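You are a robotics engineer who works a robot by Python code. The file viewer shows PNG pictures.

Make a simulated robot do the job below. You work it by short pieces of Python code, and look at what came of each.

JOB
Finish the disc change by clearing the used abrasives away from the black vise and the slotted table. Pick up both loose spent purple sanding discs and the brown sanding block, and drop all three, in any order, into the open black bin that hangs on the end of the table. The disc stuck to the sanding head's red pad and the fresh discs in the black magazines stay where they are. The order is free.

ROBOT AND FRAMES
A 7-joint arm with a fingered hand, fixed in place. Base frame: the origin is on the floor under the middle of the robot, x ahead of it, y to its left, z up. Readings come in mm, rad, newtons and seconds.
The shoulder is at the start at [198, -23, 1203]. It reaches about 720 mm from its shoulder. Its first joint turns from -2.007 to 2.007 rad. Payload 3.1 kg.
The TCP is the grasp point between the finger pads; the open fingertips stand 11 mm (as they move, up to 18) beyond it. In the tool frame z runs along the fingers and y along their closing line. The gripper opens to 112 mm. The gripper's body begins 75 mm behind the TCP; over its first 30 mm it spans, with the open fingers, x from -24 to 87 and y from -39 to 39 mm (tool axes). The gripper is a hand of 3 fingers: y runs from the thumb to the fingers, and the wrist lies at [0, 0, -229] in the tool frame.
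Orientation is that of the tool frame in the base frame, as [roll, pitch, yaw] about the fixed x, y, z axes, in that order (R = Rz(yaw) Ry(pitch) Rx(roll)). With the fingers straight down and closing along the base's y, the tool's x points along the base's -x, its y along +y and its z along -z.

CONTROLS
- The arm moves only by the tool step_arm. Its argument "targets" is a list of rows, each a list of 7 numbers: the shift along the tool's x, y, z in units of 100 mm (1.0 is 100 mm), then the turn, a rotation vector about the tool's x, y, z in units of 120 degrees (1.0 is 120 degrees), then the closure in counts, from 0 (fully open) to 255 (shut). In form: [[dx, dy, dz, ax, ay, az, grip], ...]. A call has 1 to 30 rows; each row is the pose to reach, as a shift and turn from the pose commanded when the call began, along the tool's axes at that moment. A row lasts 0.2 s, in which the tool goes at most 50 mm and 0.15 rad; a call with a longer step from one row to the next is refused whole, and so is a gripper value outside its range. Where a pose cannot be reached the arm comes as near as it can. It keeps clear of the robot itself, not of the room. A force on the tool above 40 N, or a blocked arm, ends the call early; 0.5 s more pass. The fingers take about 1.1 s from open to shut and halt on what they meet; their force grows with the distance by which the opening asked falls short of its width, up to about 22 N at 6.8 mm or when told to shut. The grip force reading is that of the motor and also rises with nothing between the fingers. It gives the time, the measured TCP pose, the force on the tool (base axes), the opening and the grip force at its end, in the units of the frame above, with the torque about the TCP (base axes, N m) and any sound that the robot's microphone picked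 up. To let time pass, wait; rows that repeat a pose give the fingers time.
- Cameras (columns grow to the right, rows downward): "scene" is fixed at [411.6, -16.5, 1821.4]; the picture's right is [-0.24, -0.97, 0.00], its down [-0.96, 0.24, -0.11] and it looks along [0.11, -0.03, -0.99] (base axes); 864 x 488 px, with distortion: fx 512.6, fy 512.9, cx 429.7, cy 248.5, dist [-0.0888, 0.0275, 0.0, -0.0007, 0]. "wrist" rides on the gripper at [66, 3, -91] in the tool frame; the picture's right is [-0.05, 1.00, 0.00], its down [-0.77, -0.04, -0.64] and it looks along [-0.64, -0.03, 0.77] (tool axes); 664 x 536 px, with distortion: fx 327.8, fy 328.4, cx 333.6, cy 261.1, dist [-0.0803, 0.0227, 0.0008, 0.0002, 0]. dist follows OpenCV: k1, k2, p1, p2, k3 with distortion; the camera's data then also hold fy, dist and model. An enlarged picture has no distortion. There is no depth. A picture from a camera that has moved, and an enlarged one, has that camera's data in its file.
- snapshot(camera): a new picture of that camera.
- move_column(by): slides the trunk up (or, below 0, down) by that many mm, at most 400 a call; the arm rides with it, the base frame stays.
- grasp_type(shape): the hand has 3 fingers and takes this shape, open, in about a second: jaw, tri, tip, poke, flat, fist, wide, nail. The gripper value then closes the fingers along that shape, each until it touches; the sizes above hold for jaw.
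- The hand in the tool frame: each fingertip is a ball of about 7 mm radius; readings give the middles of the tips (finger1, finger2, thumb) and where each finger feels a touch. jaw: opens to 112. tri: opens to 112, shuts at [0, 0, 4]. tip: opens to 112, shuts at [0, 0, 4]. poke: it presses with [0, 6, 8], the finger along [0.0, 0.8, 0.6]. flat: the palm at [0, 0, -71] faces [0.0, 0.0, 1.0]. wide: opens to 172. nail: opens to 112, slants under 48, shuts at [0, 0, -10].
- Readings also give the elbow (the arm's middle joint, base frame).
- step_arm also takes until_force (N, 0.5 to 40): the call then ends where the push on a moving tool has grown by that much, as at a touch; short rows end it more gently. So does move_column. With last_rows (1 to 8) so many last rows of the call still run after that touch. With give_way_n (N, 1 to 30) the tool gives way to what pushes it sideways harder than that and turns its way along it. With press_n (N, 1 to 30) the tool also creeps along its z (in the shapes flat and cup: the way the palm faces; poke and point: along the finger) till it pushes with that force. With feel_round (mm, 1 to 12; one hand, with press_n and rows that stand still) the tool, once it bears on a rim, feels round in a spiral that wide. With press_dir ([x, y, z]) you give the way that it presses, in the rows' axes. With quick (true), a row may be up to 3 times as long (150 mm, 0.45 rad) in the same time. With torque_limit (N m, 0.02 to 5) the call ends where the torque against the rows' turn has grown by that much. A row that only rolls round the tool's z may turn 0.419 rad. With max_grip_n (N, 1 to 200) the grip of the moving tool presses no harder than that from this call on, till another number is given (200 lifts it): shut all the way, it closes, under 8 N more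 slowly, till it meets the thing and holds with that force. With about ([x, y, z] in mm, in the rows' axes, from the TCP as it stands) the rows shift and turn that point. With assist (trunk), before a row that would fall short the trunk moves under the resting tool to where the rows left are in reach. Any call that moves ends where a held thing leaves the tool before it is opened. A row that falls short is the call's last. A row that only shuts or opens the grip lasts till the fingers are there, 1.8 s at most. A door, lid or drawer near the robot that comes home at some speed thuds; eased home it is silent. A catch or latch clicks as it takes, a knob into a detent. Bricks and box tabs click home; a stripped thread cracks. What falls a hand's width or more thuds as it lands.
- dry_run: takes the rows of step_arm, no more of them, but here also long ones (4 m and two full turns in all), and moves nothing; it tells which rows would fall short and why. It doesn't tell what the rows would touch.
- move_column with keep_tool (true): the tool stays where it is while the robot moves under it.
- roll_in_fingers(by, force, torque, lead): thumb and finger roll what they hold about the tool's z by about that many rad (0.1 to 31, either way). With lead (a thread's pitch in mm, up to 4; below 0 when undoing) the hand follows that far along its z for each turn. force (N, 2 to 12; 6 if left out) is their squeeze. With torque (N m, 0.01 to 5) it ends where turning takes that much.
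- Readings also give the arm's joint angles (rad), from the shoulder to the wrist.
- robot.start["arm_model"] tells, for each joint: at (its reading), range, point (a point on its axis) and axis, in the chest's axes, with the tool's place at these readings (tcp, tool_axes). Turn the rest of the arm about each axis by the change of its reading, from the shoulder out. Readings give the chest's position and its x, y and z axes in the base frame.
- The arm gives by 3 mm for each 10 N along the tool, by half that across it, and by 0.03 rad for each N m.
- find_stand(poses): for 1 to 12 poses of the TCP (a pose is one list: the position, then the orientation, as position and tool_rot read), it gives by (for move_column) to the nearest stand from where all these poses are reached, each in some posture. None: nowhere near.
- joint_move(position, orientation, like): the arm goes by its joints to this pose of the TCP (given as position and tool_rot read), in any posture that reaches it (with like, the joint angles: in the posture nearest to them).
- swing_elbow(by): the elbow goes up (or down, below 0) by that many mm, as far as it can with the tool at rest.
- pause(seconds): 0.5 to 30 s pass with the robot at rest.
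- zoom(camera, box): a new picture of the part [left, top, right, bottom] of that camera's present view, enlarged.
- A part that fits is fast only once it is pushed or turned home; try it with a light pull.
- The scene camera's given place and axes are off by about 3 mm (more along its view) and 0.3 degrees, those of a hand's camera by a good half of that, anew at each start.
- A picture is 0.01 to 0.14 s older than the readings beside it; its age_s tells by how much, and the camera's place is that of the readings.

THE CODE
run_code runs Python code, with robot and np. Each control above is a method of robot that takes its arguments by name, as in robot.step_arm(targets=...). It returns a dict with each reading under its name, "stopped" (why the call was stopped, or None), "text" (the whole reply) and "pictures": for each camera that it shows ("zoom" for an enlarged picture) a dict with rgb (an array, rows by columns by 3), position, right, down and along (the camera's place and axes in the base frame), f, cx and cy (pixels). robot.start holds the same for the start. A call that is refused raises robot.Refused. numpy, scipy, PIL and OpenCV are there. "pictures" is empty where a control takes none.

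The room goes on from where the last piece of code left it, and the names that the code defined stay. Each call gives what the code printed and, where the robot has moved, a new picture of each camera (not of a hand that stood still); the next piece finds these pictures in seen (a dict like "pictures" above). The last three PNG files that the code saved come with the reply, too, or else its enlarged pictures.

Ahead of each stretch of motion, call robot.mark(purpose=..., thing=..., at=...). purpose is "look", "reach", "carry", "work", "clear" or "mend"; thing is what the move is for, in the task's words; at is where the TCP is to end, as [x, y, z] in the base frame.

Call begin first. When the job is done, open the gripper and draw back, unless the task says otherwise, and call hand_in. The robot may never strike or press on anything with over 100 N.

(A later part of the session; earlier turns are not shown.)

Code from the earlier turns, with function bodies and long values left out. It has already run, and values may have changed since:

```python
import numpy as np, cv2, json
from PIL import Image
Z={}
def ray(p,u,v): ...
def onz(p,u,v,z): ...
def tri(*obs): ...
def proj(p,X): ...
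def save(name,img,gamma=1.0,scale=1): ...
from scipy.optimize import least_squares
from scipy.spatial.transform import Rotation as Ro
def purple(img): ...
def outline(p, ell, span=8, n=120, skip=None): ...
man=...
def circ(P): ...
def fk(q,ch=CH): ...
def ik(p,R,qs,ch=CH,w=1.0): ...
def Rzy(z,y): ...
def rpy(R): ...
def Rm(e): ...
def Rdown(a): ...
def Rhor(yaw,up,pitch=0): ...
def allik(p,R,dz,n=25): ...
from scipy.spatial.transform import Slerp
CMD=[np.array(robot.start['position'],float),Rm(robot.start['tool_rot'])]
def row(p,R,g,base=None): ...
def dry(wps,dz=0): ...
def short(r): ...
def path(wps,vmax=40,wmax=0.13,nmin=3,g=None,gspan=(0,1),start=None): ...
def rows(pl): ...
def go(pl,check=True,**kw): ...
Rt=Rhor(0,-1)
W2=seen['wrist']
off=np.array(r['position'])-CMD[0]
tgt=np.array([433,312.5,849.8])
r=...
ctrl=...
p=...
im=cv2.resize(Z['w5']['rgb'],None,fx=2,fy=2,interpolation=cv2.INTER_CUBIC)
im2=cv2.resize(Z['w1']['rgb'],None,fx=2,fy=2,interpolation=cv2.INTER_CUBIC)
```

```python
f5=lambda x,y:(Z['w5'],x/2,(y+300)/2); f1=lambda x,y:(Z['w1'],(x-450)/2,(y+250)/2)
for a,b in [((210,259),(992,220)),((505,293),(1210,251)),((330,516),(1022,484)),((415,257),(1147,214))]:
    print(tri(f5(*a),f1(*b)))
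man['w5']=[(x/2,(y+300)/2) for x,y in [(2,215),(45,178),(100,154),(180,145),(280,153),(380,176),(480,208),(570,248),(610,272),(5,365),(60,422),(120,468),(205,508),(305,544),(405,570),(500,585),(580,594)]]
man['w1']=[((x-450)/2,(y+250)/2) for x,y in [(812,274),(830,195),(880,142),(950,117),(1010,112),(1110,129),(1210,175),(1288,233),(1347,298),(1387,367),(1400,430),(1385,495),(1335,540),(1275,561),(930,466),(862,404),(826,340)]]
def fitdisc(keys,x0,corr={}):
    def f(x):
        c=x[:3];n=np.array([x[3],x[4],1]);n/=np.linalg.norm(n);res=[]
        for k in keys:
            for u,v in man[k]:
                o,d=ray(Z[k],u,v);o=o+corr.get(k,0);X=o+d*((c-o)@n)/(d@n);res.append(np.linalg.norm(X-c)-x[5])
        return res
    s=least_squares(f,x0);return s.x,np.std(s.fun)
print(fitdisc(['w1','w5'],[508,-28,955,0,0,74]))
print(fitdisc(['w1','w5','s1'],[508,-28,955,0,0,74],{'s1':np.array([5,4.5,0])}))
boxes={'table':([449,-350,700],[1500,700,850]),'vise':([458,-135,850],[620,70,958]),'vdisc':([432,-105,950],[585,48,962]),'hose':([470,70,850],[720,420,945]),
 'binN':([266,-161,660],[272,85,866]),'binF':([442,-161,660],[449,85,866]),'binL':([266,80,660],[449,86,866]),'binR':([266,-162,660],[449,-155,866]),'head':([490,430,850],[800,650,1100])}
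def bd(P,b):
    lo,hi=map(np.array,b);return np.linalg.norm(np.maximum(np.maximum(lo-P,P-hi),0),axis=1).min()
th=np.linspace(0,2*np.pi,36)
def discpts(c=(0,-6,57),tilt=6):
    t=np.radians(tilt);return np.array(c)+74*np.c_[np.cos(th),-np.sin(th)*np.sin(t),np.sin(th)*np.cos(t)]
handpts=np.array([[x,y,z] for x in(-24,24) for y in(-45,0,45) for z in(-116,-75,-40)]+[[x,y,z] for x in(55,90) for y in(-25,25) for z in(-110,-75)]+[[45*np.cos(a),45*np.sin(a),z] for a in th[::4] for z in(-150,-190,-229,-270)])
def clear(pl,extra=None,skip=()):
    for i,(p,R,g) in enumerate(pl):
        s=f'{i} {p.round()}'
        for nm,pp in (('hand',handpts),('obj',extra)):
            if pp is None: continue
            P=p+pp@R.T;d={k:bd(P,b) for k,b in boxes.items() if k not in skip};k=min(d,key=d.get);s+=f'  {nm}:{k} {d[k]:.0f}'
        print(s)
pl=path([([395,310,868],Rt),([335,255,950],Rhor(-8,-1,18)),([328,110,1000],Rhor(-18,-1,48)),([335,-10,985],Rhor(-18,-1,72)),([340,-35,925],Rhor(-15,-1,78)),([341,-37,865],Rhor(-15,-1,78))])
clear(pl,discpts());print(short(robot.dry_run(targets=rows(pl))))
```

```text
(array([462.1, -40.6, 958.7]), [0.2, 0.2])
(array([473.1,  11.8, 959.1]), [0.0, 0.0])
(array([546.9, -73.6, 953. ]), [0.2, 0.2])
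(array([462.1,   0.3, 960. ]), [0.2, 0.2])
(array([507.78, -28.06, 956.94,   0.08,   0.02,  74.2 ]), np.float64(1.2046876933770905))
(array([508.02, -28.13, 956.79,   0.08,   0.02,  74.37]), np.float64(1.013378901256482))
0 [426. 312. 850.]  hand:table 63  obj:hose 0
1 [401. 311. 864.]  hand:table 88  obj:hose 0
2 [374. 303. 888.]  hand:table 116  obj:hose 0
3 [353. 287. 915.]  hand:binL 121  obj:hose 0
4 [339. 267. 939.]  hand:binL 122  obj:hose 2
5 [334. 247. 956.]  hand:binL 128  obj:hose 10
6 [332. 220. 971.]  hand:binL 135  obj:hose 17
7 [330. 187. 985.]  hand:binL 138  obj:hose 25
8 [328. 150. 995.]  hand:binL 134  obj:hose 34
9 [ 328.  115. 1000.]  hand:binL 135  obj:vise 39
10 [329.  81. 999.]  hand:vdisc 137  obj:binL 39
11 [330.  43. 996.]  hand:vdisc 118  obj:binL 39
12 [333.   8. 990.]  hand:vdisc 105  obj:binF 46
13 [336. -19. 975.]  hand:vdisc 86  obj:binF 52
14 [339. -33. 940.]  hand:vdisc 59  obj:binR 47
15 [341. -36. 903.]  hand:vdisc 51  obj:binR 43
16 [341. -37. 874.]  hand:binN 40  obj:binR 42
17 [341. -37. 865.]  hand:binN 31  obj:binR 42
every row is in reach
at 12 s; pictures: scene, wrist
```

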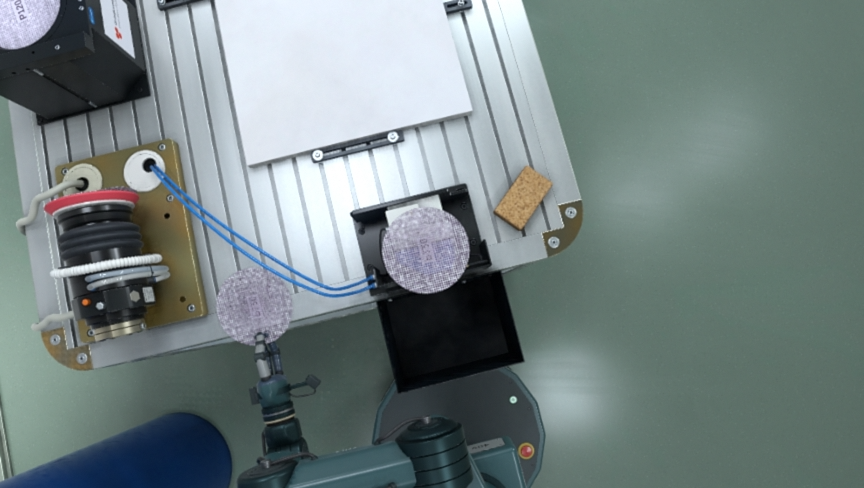

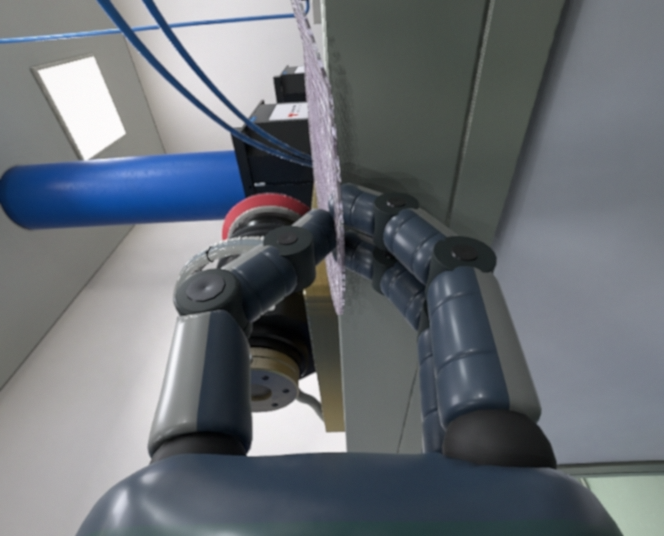

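```python
robot.mark(purpose='carry',thing='spent purple sanding disc on the table',at=[343,-37,868])
pl=path([([395,310,866],Rt),([335,255,945],Rhor(-8,-1,18)),([328,110,1000],Rhor(-18,-1,48)),([335,-10,985],Rhor(-18,-1,72)),([341,-35,925],Rhor(-15,-1,78)),([343,-37,868],Rhor(-15,-1,78))],vmax=32,wmax=0.11)
print(len(pl))
r=go(pl)
```

```text
21
clock: 17.2
position: [341.8, -37.2, 867.7]
tool_rot: [-2.935, -0.001, -1.832]
contact_force: [0.4, 0.2, 0.1]
ft_torque: [-0.02, 0.0, 0.02]
finger_gap: 0.0
gripper_force: 22.1
shape: jaw
fingertips: [[9.6, 3.3, 3.4], [-9.1, 3.7, 3.9], [0.1, -5.2, 3.0]]
touch: [[10.8, -0.3, 2.8], [-9.4, 1.0, 3.2], [-0.1, -0.9, 3.1]]
joint angles: [1.368, -1.861, 0.26, 2.349, -0.367, 0.405, -2.059]
elbow: [168.9, -91.2, 1272.8]
joints allow a turn about the tool's z of: [2.618, -1.047]
trunk travel left (down, up): [-630.0, 360.0]
chest position: [0.9, -0.9, 1052.1]
chest axes: [[1.0, 0.0, -0.0003], [0.0, 1.0, -0.0001], [0.0003, 0.0001, 1.0]]
cmd [343. -37. 868.] rot err [-0.01  0.17  0.03]
at 17 s; pictures: scene, wrist
```

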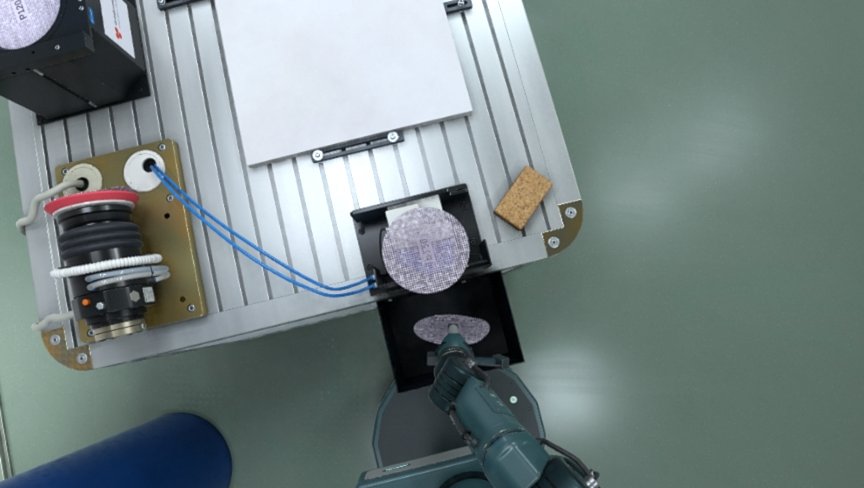

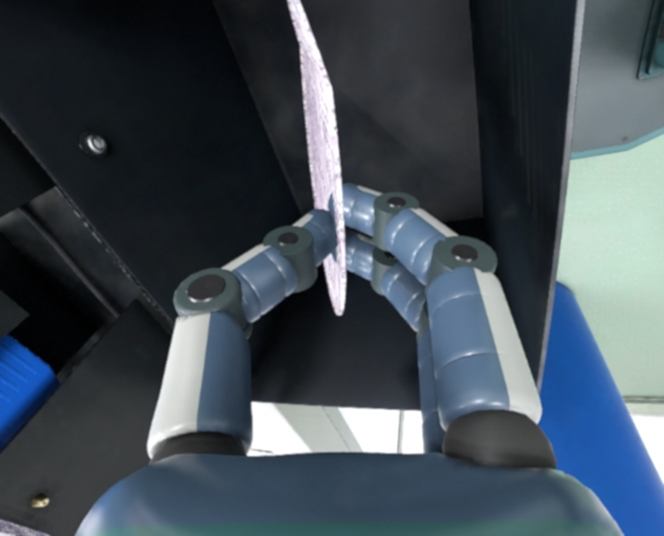

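```python
W3=seen['wrist']
robot.mark(purpose='clear',thing='spent purple sanding disc on the table',at=[343,-37,868])
r=go([(CMD[0],CMD[1],165)],check=False)
S=lambda k:dict(Z[k],position=Z[k]['position']+np.array([5,4.5,0]))
print('right top',tri((S('s1'),556,318),(Z['w1'],100,231)))
print('right top back',tri((S('s1'),535,243),(Z['w1'],150,302)))
print('left top',tri((S('s1'),215,379),(Z['w1'],483,236)))
print('left top back',tri((S('s1'),202,327),(Z['w1'],498,288)))
Z['s4']=robot.zoom(camera='scene',box=[355,215,505,315])['pictures']['zoom']
save('a.png',Z['s4']['rgb'],0.5,1.6)
save('b.png',Z['w5']['rgb'][100:330,0:480],0.45,3)
```

```text
clock: 18.6
position: [341.9, -37.7, 867.6]
tool_rot: [-2.935, -0.001, -1.832]
contact_force: [0.0, 0.0, 0.3]
mean force: [0.11, -0.06, -0.27]
ft_torque: [-0.01, -0.01, 0.03]
finger_gap: 39.2
gripper_force: 0.0
shape: jaw
fingertips: [[10.6, 26.2, 4.5], [-10.3, 25.5, 4.5], [0.5, -27.3, 3.1]]
joint angles: [1.37, -1.861, 0.26, 2.349, -0.367, 0.403, -2.061]
elbow: [168.9, -91.2, 1272.8]
joints allow a turn about the tool's z of: [2.618, -1.047]
trunk travel left (down, up): [-630.0, 360.0]
chest position: [0.9, -1.0, 1052.1]
chest axes: [[1.0, 0.0, -0.0002], [0.0, 1.0, 0.0], [0.0002, 0.0, 1.0]]
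cmd [343. -37. 868.] rot err [-0.01  0.17  0.03]
right top (array([ 457. , -129.7,  955.1]), [0.7, 0.7])
right top back (array([ 500.7, -129.6,  952.4]), [0.2, 0.2])
left top (array([469.8,  64.4, 953.6]), [0.5, 0.5])
left top back (array([499.8,  64.5, 954.7]), [0.3, 0.3])
at 19 s; pictures: scene, wrist, a.png, b.png
```

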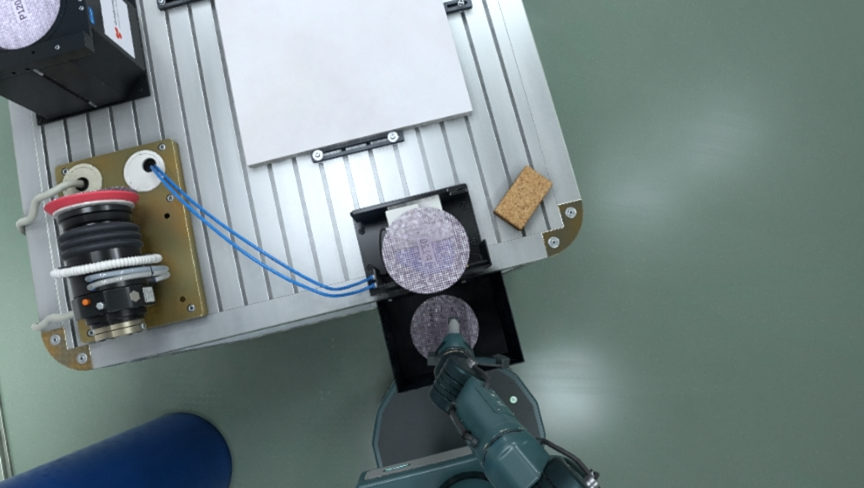

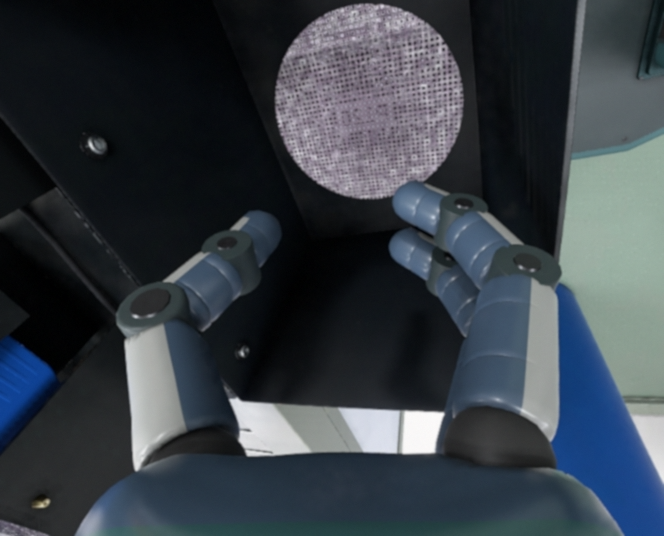

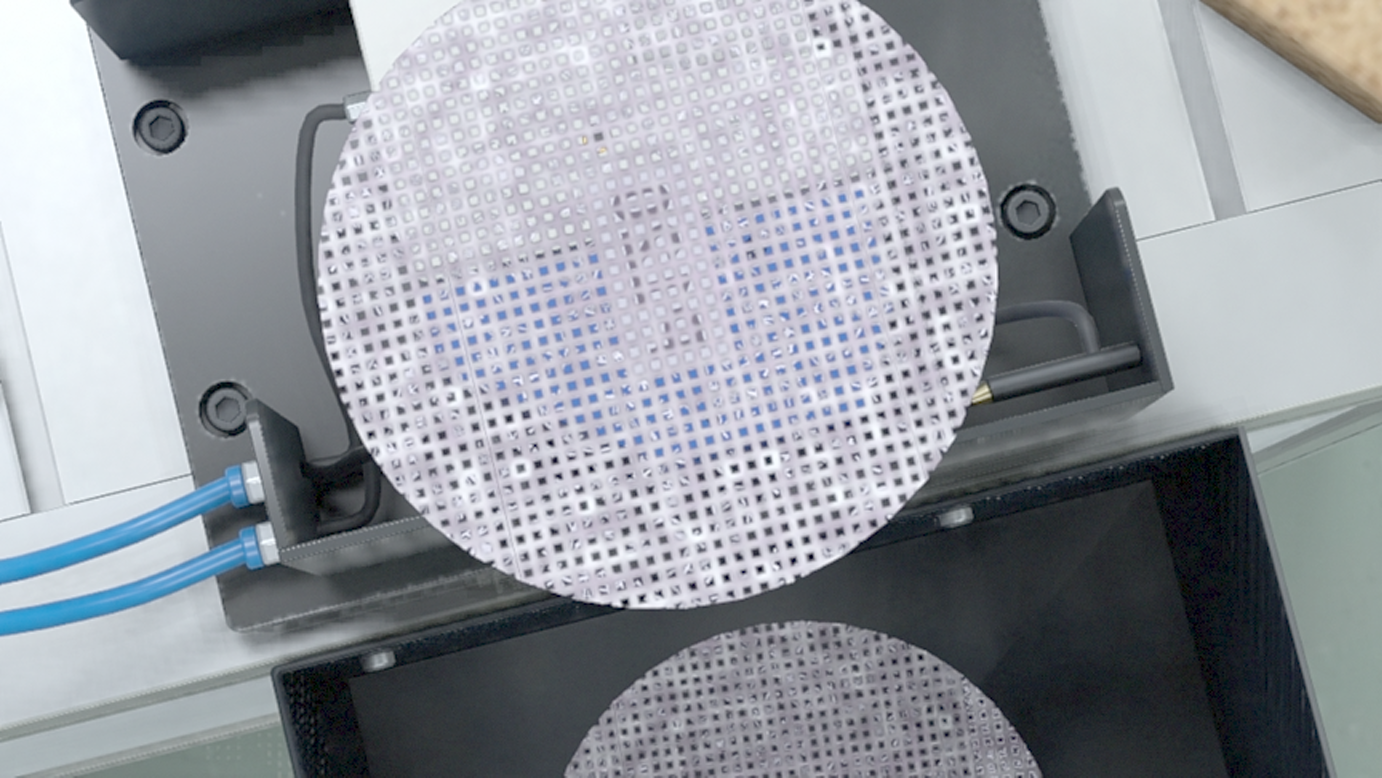

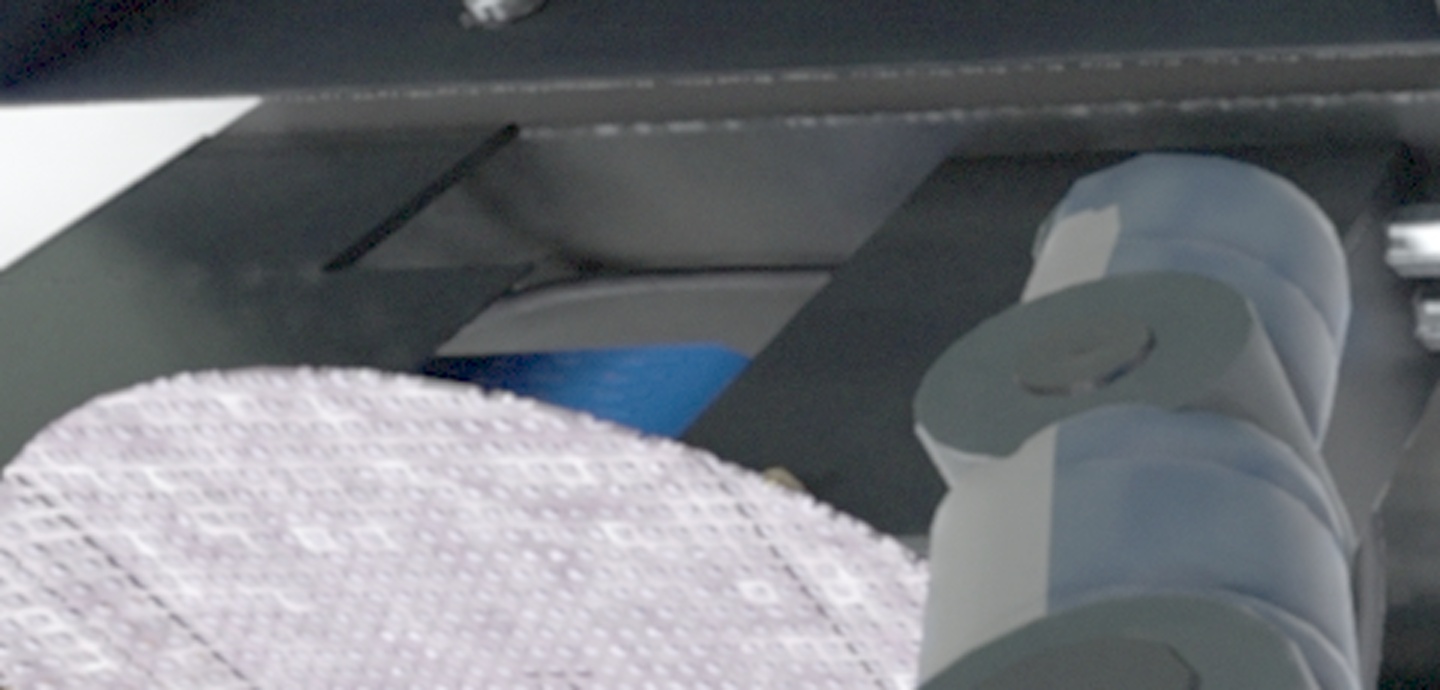

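```python
print('brass',tri((W3,40,501),(Z['w5'],259,261)))
Rv=Rhor(-30,-1);zv=Rv[:,2]
gv=np.array([448.5,-12,961.0]);pre=gv-38*zv
tips=np.array([[x,y,z] for x in(-17,17) for y in(-35,0,35) for z in(-10,12)])
pl=path([([352,-28,915],Rhor(-20,-1,58)),([385,-2,955],Rhor(-29,-1,18)),(pre,Rv)],vmax=35,wmax=0.12)
clear(pl,tips);d=robot.dry_run(targets=rows(pl+[(gv,Rv,165)]));print(short(d))
```

```text
brass (array([464.7,  12. , 949. ]), [1.2, 1.2])
0 [344. -36. 873.]  hand:binN 37  obj:binN 33
1 [345. -34. 886.]  hand:binN 46  obj:binN 38
2 [348. -32. 902.]  hand:vdisc 53  obj:binN 47
3 [352. -28. 914.]  hand:vdisc 56  obj:vdisc 49
4 [355. -25. 923.]  hand:vdisc 61  obj:vdisc 41
5 [360. -21. 931.]  hand:vdisc 66  obj:vdisc 35
6 [364. -16. 939.]  hand:binN 69  obj:vdisc 32
7 [370. -12. 945.]  hand:binN 72  obj:vdisc 29
8 [376.  -7. 950.]  hand:binL 73  obj:vdisc 29
9 [383.  -3. 954.]  hand:binL 70  obj:vdisc 29
10 [391.   1. 957.]  hand:vdisc 63  obj:vdisc 22
11 [403.   4. 960.]  hand:vdisc 52  obj:vdisc 10
12 [412.   6. 961.]  hand:vdisc 42  obj:vdisc 1
13 [416.   7. 961.]  hand:vdisc 39  obj:vdisc 0
every row is in reach
at 19 s; pictures: scene, wrist
```

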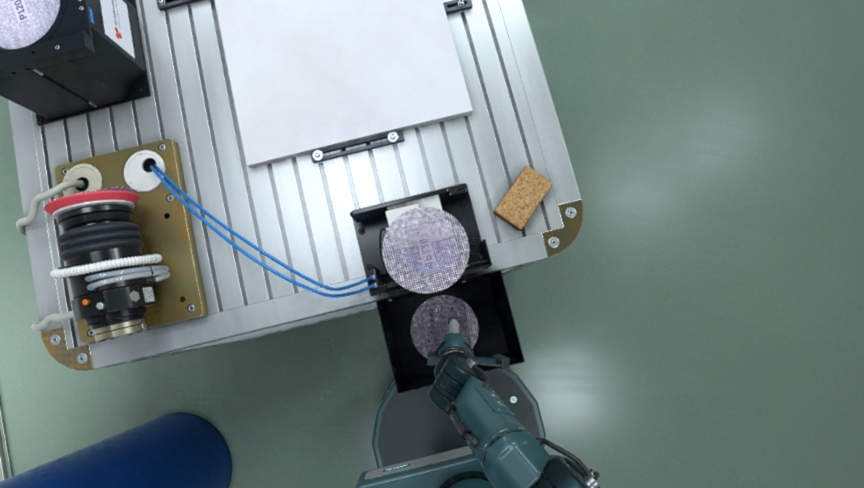

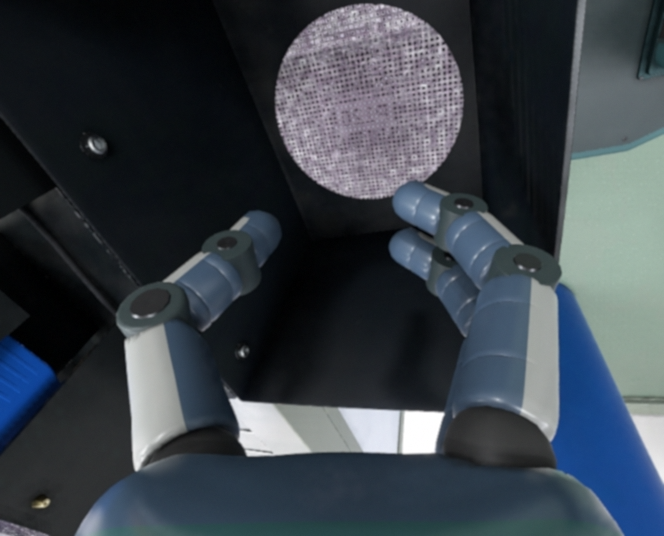

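```python
robot.mark(purpose='reach',thing='spent purple sanding disc on the vise',at=gv.tolist())
r=go(pl)
W4=robot.snapshot(camera='wrist')['pictures']['wrist']
Z['w7']=p=robot.zoom(camera='wrist',box=[240,20,480,320])['pictures']['zoom']
im=(255*(p['rgb']/255.)**0.7).astype(np.uint8);im=cv2.resize(im,None,fx=2,fy=2,interpolation=cv2.INTER_CUBIC)
c=np.array([508,-28,956.9]);ring=np.c_[74.2*np.cos(th),74.2*np.sin(th),0*th];ring[:,2]=-0.08*ring[:,0]-0.02*ring[:,1];ring+=c
for u,v in proj(p,ring): cv2.circle(im,(int(2*u),int(2*v)),3,(255,0,0),-1)
Image.fromarray(im).save('a.png');print(p['position'])
```

```text
clock: 22.9
position: [413.0, 5.3, 961.9]
tool_rot: [-1.567, 0.0, -2.094]
contact_force: [-1.0, 0.4, -0.4]
ft_torque: [0.02, -0.03, 0.0]
finger_gap: 39.5
gripper_force: 0.3
shape: jaw
fingertips: [[10.6, 26.2, 4.5], [-10.3, 25.5, 4.5], [0.5, -27.3, 3.1]]
joint angles: [0.867, -2.159, 0.843, 2.283, -1.326, 1.576, -0.014]
elbow: [203.2, 83.3, 1189.5]
joints allow a turn about the tool's z of: [3.142, -3.142]
trunk travel left (down, up): [-630.0, 360.0]
chest position: [1.0, 1.2, 1056.8]
chest axes: [[1.0, 0.0, -0.0005], [0.0, 1.0, -0.001], [0.0005, 0.001, 1.0]]
cmd [415.59   7.   961.  ] rot err [-0.11 -0.19  0.02]
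[303.4  -4.4 960.6]
at 23 s; pictures: scene, wrist, a.png
```

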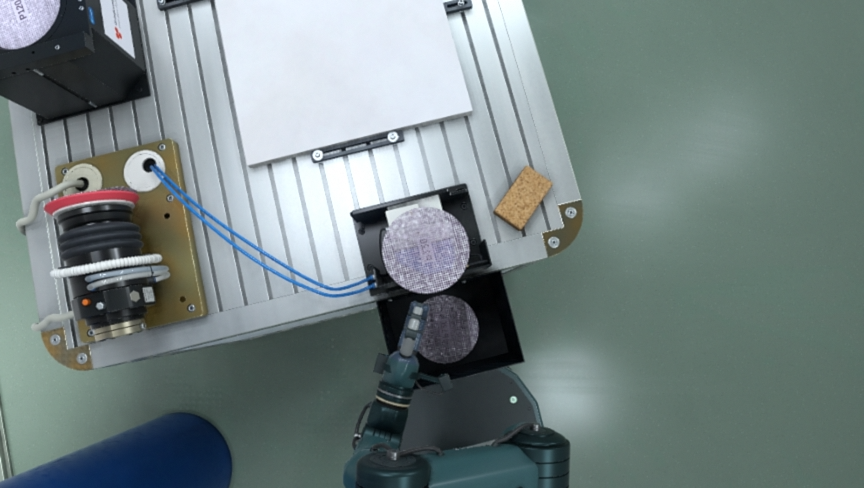

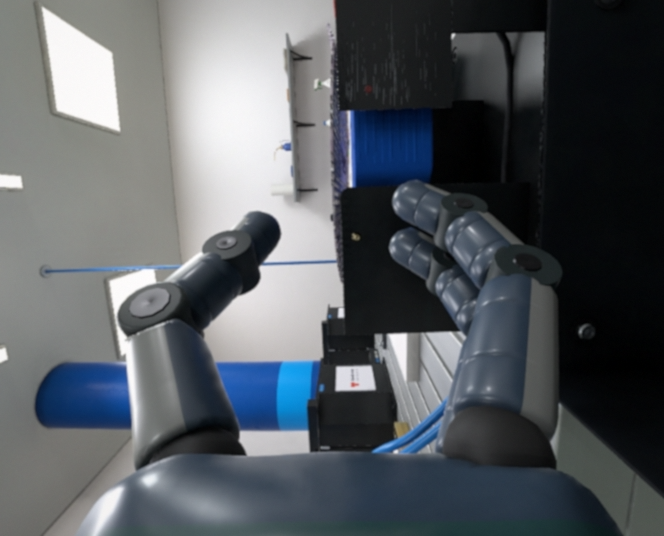

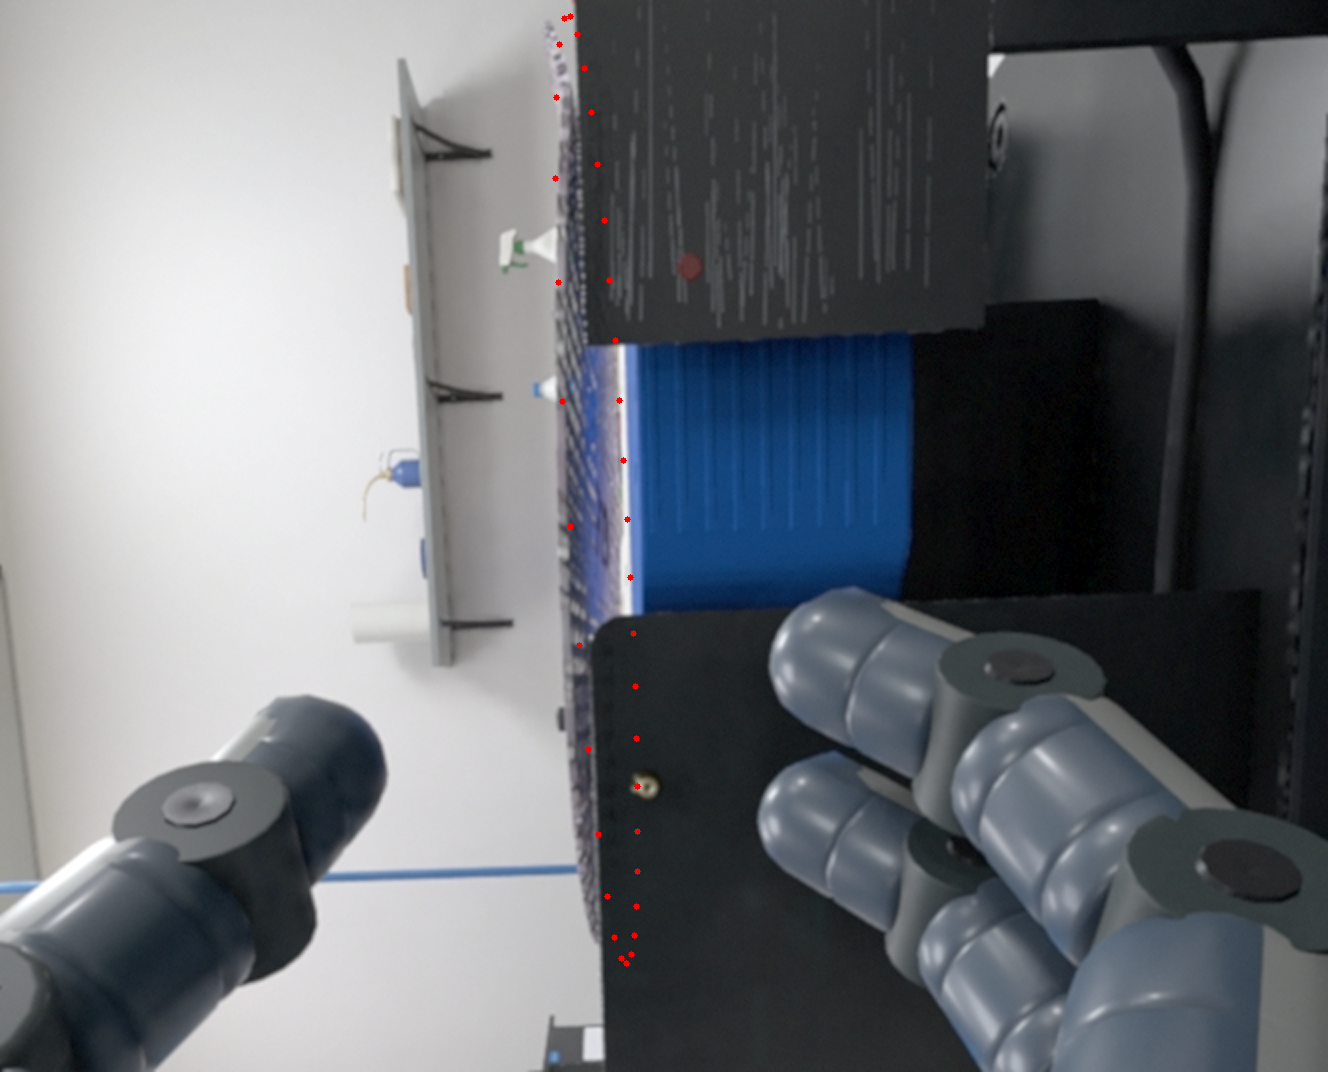

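```python
def onx(p,u,v,x):
    o,d=ray(p,u,v);return o+d*(x-o[0])/d[0]
p=Z['w7']
print('right wall end',onx(p,294,172,457),'left wall end',onx(p,297,312,470),'brass',tri((W3,40,501),(p,322,393)))
print('disc edge',onx(p,279,200,434.5),onx(p,281,262,435.5),onx(p,284,322,439))
off=np.array(r['position'])-CMD[0];print('off',off)
gv=np.array([448.0,-13,961.3])
robot.mark(purpose='reach',thing='spent purple sanding disc on the vise',at=gv.tolist())
r=go(path([(gv-0.6*off,Rv)],vmax=12),until_force=4)
if r['stopped'] is None and np.linalg.norm(np.array(r['position'])-gv)<3.5:
    r=go([(CMD[0],CMD[1],255)],check=False)
```

```text
right wall end [457.   -46.82 959.84] left wall end [470.   -12.14 960.35] brass (array([465. ,  11.2, 952. ]), [2.0, 2.0])
disc edge [434.5  -34.93 963.49] [435.5  -21.8  963.62] [439.    -8.51 963.56]
off [-2.59 -1.7   0.9 ]
clock: 25.1
position: [447.9, -13.2, 962.0]
tool_rot: [-1.569, 0.002, -2.094]
contact_force: [-0.2, -0.2, -0.8]
ft_torque: [-0.02, 0.0, 0.0]
finger_gap: 39.5
gripper_force: 0.1
shape: jaw
fingertips: [[10.6, 26.2, 4.5], [-10.3, 25.5, 4.5], [0.5, -27.3, 3.1]]
joint angles: [0.887, -2.007, 0.859, 2.288, -1.497, 1.571, 0.007]
elbow: [235.3, 74.1, 1189.5]
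joints allow a turn about the tool's z of: [3.142, -3.142]
trunk travel left (down, up): [-634.0, 356.0]
chest position: [1.0, 1.0, 1060.9]
chest axes: [[1.0, 0.0, -0.0007], [0.0, 1.0, -0.0009], [0.0007, 0.0009, 1.0]]
cmd [449.55 -11.98 960.76] rot err [ 0.05 -0.15  0.02]
clock: 27.2
position: [447.8, -13.0, 962.0]
tool_rot: [-1.569, 0.0, -2.094]
contact_force: [0.0, -0.3, -1.2]
mean force: [-0.14, 0.02, 0.07]
ft_torque: [-0.02, 0.0, -0.03]
finger_gap: 0.1
gripper_force: 22.6
shape: jaw
fingertips: [[10.3, 3.0, 3.3], [-9.7, 3.7, 3.7], [0.4, -7.6, 2.8]]
touch: [[8.5, -1.4, 4.0], [-10.4, -0.9, 4.1], [0.2, -2.1, 3.1]]
joint angles: [0.887, -2.007, 0.859, 2.288, -1.497, 1.571, 0.007]
elbow: [235.3, 74.1, 1189.5]
joints allow a turn about the tool's z of: [3.142, -3.142]
trunk travel left (down, up): [-634.0, 356.0]
chest position: [1.1, 1.0, 1060.9]
chest axes: [[1.0, 0.0, -0.0007], [0.0, 1.0, -0.001], [0.0007, 0.001, 1.0]]
cmd [449.55 -11.98 960.76] rot err [-0.05 -0.09  0.02]
at 27 s; pictures: scene, wrist
```

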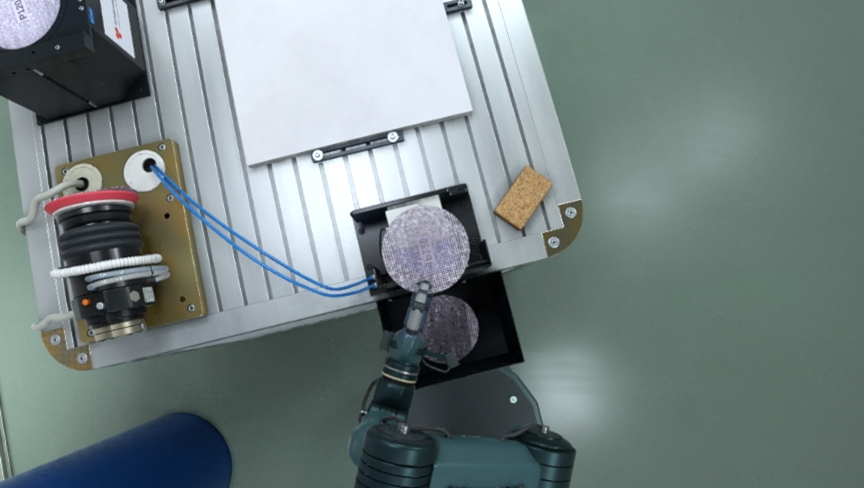

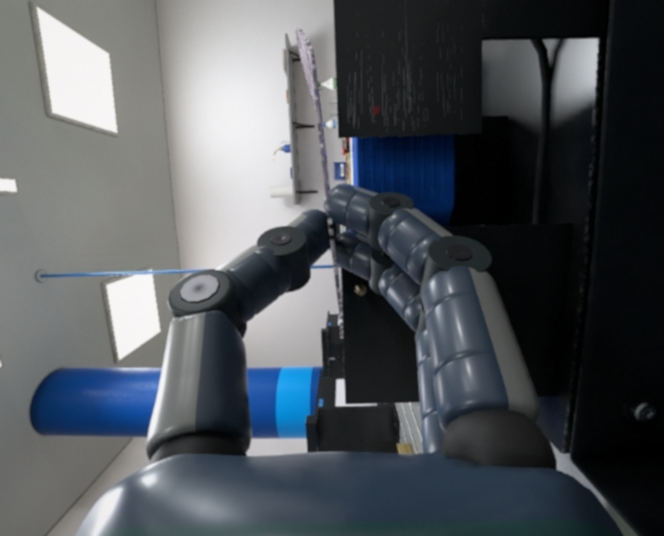

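```python
boxes.pop('vdisc');boxes['vise']=([457,-135,850],[620,70,960]);boxes['hose']=([470,70,850],[720,420,945])
Rb=Rhor(-20,-1,78)
pl=path([([436,-9,988],Rv),([375,-8,1022],Rhor(-29,-1,20)),([338,-35,995],Rhor(-24,-1,58)),([337,-51,925],Rb),([338,-53,868],Rb)],vmax=30,wmax=0.11)
clear(pl,discpts((-17,-6,59)));print(short(robot.dry_run(targets=rows(pl))))
```

```text
0 [447. -11. 968.]  hand:vise 33  obj:vise 7
1 [437.  -9. 987.]  hand:vise 43  obj:vise 27
2 [ 413.   -8. 1006.]  hand:vise 69  obj:vise 46
3 [ 394.   -8. 1016.]  hand:vise 95  obj:vise 45
4 [ 380.   -8. 1021.]  hand:vise 115  obj:vise 36
5 [ 371.   -8. 1022.]  hand:vise 128  obj:vise 22
6 [ 362.  -10. 1020.]  hand:binN 138  obj:vise 7
7 [ 354.  -15. 1017.]  hand:binN 139  obj:vise 0
8 [ 347.  -21. 1012.]  hand:binN 140  obj:vise 0
9 [ 341.  -27. 1006.]  hand:binN 140  obj:vise 10
10 [339. -32. 999.]  hand:vise 137  obj:vise 21
11 [338. -37. 992.]  hand:vise 127  obj:binF 28
12 [337. -41. 978.]  hand:vise 113  obj:binF 29
13 [337. -47. 957.]  hand:vise 95  obj:binF 39
14 [337. -51. 928.]  hand:vise 80  obj:binR 44
15 [337. -52. 898.]  hand:binN 63  obj:binR 43
16 [338. -53. 875.]  hand:binN 40  obj:binR 42
17 [338. -53. 868.]  hand:binN 33  obj:binR 42
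every row is in reach
at 27 s; pictures: scene, wrist
```

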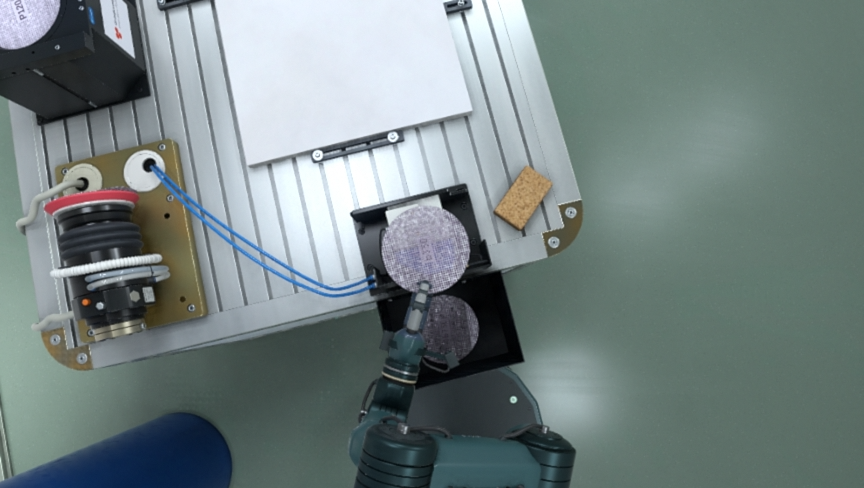

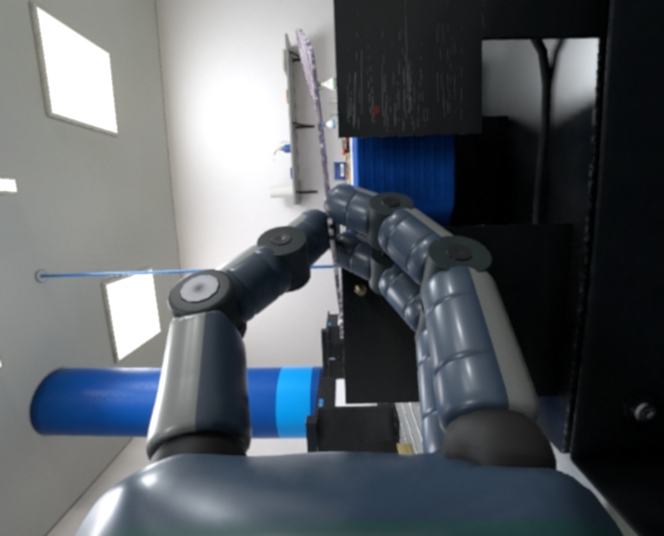

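```python
pl=path([([436,-9,990],Rv),([365,-3,1030],Rhor(-30,-1,20)),([322,-22,1022],Rhor(-27,-1,47)),([328,-45,975],Rhor(-22,-1,71)),([337,-52,915],Rb),([338,-53,868],Rb)],vmax=30,wmax=0.11)
clear(pl,discpts((-17,-6,59)))
dm=min(bd(p+discpts((-17,-6,59))@R.T,b) for p,R,g in pl[1:] for b in boxes.values());print(dm)
if dm>15:
    robot.mark(purpose='carry',thing='spent purple sanding disc on the vise',at=[338,-53,868])
    r=go(pl)
```

```text
0 [447. -11. 968.]  hand:vise 32  obj:vise 6
1 [438.  -9. 987.]  hand:vise 41  obj:vise 26
2 [ 417.   -7. 1007.]  hand:vise 65  obj:vise 47
3 [ 394.   -5. 1020.]  hand:vise 94  obj:vise 53
4 [ 375.   -3. 1028.]  hand:vise 119  obj:vise 46
5 [ 362.   -3. 1030.]  hand:vise 136  obj:vise 34
6 [ 350.   -5. 1029.]  hand:binN 143  obj:vise 20
7 [ 337.   -9. 1028.]  hand:binN 147  obj:vise 7
8 [ 327.  -15. 1026.]  hand:binN 151  obj:vise 14
9 [ 322.  -21. 1023.]  hand:binN 154  obj:vise 26
10 [ 322.  -26. 1018.]  hand:binN 156  obj:vise 33
11 [ 323.  -32. 1009.]  hand:vise 152  obj:vise 41
12 [325. -38. 996.]  hand:vise 137  obj:binF 43
13 [327. -44. 980.]  hand:vise 119  obj:binF 43
14 [332. -48. 955.]  hand:vise 97  obj:binR 48
15 [336. -51. 926.]  hand:vise 81  obj:binR 43
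16 [338. -53. 897.]  hand:binN 62  obj:binR 42
17 [338. -53. 875.]  hand:binN 40  obj:binR 42
18 [338. -53. 868.]  hand:binN 33  obj:binR 42
7.109376105663048
at 27 s; pictures: none, as the robot has not moved
```

```python
pl=path([([436,-9,992],Rv),([360,-3,1042],Rhor(-30,-1,19)),([318,-22,1036],Rhor(-27,-1,46)),([327,-45,980],Rhor(-22,-1,71)),([337,-52,915],Rb),([338,-53,868],Rb)],vmax=30,wmax=0.11)
dm=min(bd(p+discpts((-17,-6,59))@R.T,b) for p,R,g in pl[1:] for b in boxes.values());print(dm,len(pl))
if dm>15:
    robot.mark(purpose='carry',thing='spent purple sanding disc on the vise',at=[338,-53,868])
    r=go(pl)
```

```text
21.1300356211225 19
clock: 32.1
position: [337.0, -54.8, 870.3]
tool_rot: [-2.936, 0.0, -1.916]
contact_force: [-0.1, 0.5, -0.1]
ft_torque: [0.02, -0.01, 0.02]
finger_gap: 0.1
gripper_force: 22.0
shape: jaw
fingertips: [[9.9, 1.5, 4.5], [-10.2, 4.0, 4.5], [0.0, -5.9, 2.2]]
touch: [[9.1, -0.5, 3.6], [-10.3, -0.2, 3.3], [0.3, -2.1, 2.6]]
joint angles: [1.426, -1.866, 0.269, 2.363, -0.391, 0.389, -2.002]
elbow: [166.3, -98.1, 1273.7]
joints allow a turn about the tool's z of: [2.269, -1.047]
trunk travel left (down, up): [-634.0, 356.0]
chest position: [0.5, -0.0, 1057.2]
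chest axes: [[1.0, 0.0, -0.0002], [0.0, 1.0, 0.0], [0.0002, 0.0, 1.0]]
cmd [338. -53. 868.] rot err [0.07 0.21 0.22]
at 32 s; pictures: scene, wrist
```

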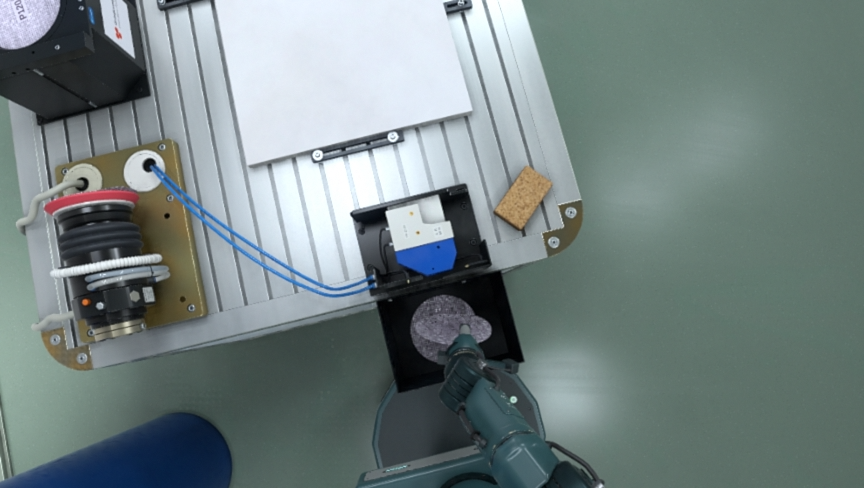

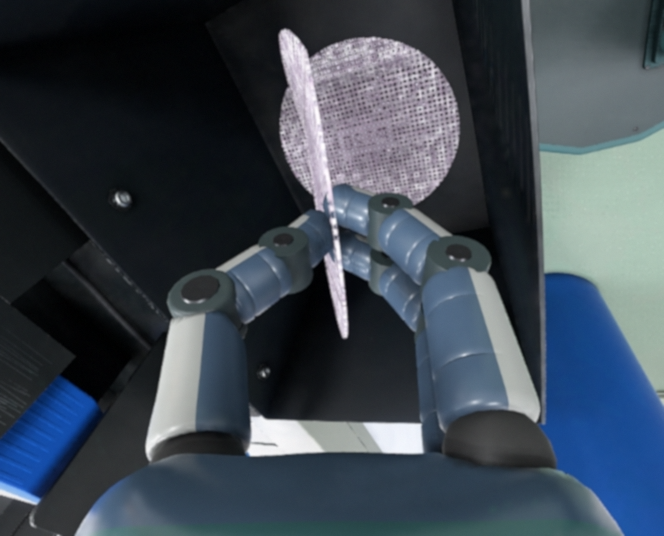

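```python
robot.mark(purpose='clear',thing='spent purple sanding disc on the vise',at=[338,-53,868])
r=go([(CMD[0],CMD[1],165)],check=False)
print('block',tri((S('s1'),742,71),(Z['w1'],59,352)),tri((S('s1'),664,17),(Z['w1'],149,402)))
Rk=Rdown(41.7);gk=np.array([569.7,-232.7,867])
sl=Slerp([0,1],Ro.from_matrix(np.array([CMD[1],Rk])))
pl=path([([350,-62,935],sl(0.12).as_matrix()),([440,-170,1010],sl(0.55).as_matrix()),([550,-228,985],sl(0.95).as_matrix()),(gk+[0,0,70],Rk)],vmax=40,wmax=0.14,g=55,gspan=(0.3,0.9))
tips2=np.array([[x,y,z] for x in(-17,17) for y in(-60,0,60) for z in(-30,12)])
clear(pl+[(gk,Rk,55)],tips2);print(short(robot.dry_run(targets=rows(pl+[(gk,Rk,55)]))))
```

```text
clock: 33.5
position: [337.0, -54.8, 870.4]
tool_rot: [-2.936, 0.0, -1.916]
contact_force: [0.4, 0.1, -0.5]
mean force: [-0.15, -0.23, 0.09]
ft_torque: [0.02, -0.01, 0.0]
finger_gap: 38.9
gripper_force: 0.1
shape: jaw
fingertips: [[9.7, 26.2, 4.0], [-10.0, 26.1, 4.1], [0.0, -26.8, 3.5]]
joint angles: [1.426, -1.866, 0.269, 2.363, -0.391, 0.389, -2.002]
elbow: [166.3, -98.1, 1273.7]
joints allow a turn about the tool's z of: [2.269, -1.047]
trunk travel left (down, up): [-634.0, 356.0]
chest position: [0.5, -0.0, 1057.2]
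chest axes: [[1.0, 0.0, -0.0002], [0.0, 1.0, 0.0], [0.0002, 0.0, 1.0]]
cmd [338. -53. 868.] rot err [0.07 0.21 0.22]
block (array([ 582.7, -294.7,  869.4]), [0.1, 0.1]) (array([ 628.5, -255.8,  869.8]), [0.7, 0.7])
0 [339. -54. 878.]  hand:binN 42  obj:binN 9
1 [343. -56. 906.]  hand:vise 71  obj:binN 21
2 [351. -62. 936.]  hand:vise 68  obj:vise 46
3 [361. -73. 955.]  hand:vise 69  obj:vise 40
4 [373. -90. 972.]  hand:vise 74  obj:vise 34
5 [ 387. -109.  987.]  hand:vise 80  obj:vise 38
6 [ 402. -129.  998.]  hand:vise 87  obj:vise 47
7 [ 418. -148. 1006.]  hand:vise 88  obj:vise 42
8 [ 433. -164. 1010.]  hand:vise 87  obj:vise 36
9 [ 447. -175. 1010.]  hand:vise 87  obj:vise 34
10 [ 462. -186. 1009.]  hand:vise 86  obj:vise 32
11 [ 479. -196. 1007.]  hand:vise 84  obj:vise 31
12 [ 496. -205. 1004.]  hand:vise 83  obj:vise 30
13 [ 515. -215.  999.]  hand:vise 82  obj:vise 32
14 [ 535. -223.  992.]  hand:vise 80  obj:vise 36
15 [ 557. -230.  974.]  hand:vise 70  obj:vise 41
16 [ 567. -232.  946.]  hand:vise 55  obj:vise 44
17 [ 570. -233.  937.]  hand:vise 53  obj:vise 45
18 [ 570. -233.  867.]  hand:vise 14  obj:table 5
every row is in reach
at 34 s; pictures: scene, wrist
```

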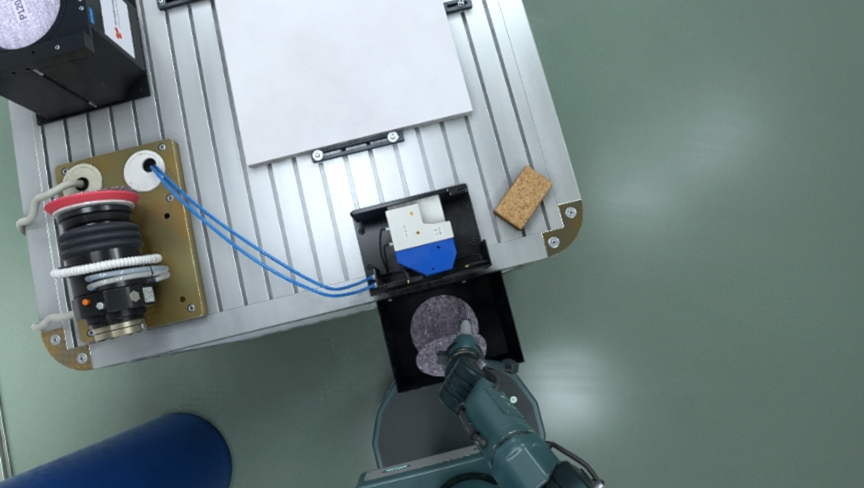

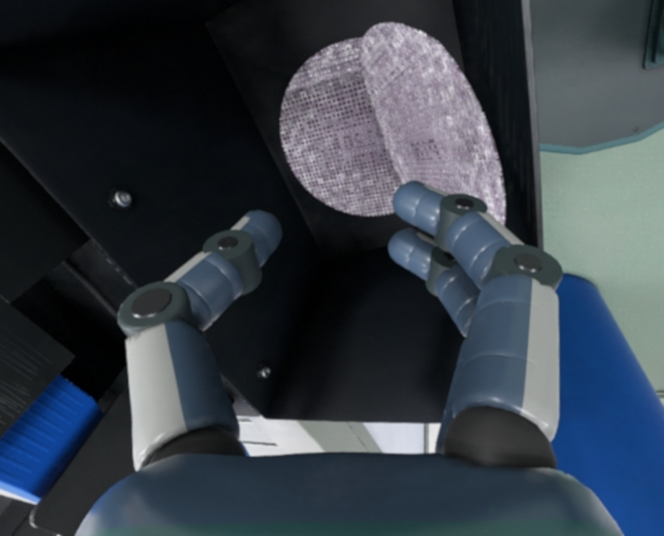

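```python
robot.mark(purpose='reach',thing='brown sanding block',at=gk.tolist())
r=go(pl)
W5=robot.snapshot(camera='wrist')['pictures']['wrist']
Z['w8']=p=robot.zoom(camera='wrist',box=[190,20,480,300])['pictures']['zoom']
im=cv2.resize(p['rgb'],None,fx=2,fy=2,interpolation=cv2.INTER_CUBIC)
for zz,col in ((870,(255,0,0)),):
    P=np.array([onz(S('s1'),u,v,zz) for u,v in [(664,17),(743,71),(644,207),(563,155)]])
    for u,v in proj(p,P): cv2.circle(im,(int(2*u),int(2*v)),4,col,-1)
Image.fromarray(im).save('a.png')
```

```text
clock: 38.3
position: [567.1, -233.4, 937.1]
tool_rot: [-3.14, -0.001, 2.3]
contact_force: [0.0, 1.0, 0.0]
ft_torque: [-0.02, 0.0, -0.01]
finger_gap: 86.9
gripper_force: 0.2
shape: jaw
fingertips: [[9.8, 50.1, 5.3], [-9.6, 49.9, 4.5], [-0.4, -52.0, 4.3]]
joint angles: [0.871, -0.578, 0.89, 0.881, 0.0, 1.367, -1.023]
elbow: [346.4, -168.1, 1177.5]
joints allow a turn about the tool's z of: [4.189, -1.92]
trunk travel left (down, up): [-634.0, 356.0]
chest position: [1.8, -0.7, 1056.4]
chest axes: [[1.0, 0.0, -0.0016], [0.0, 1.0, 0.0005], [0.0016, -0.0005, 1.0]]
cmd [ 569.7 -232.7  937. ] rot err [-0.02  0.11  0.08]
at 38 s; pictures: scene, wrist, a.png
```

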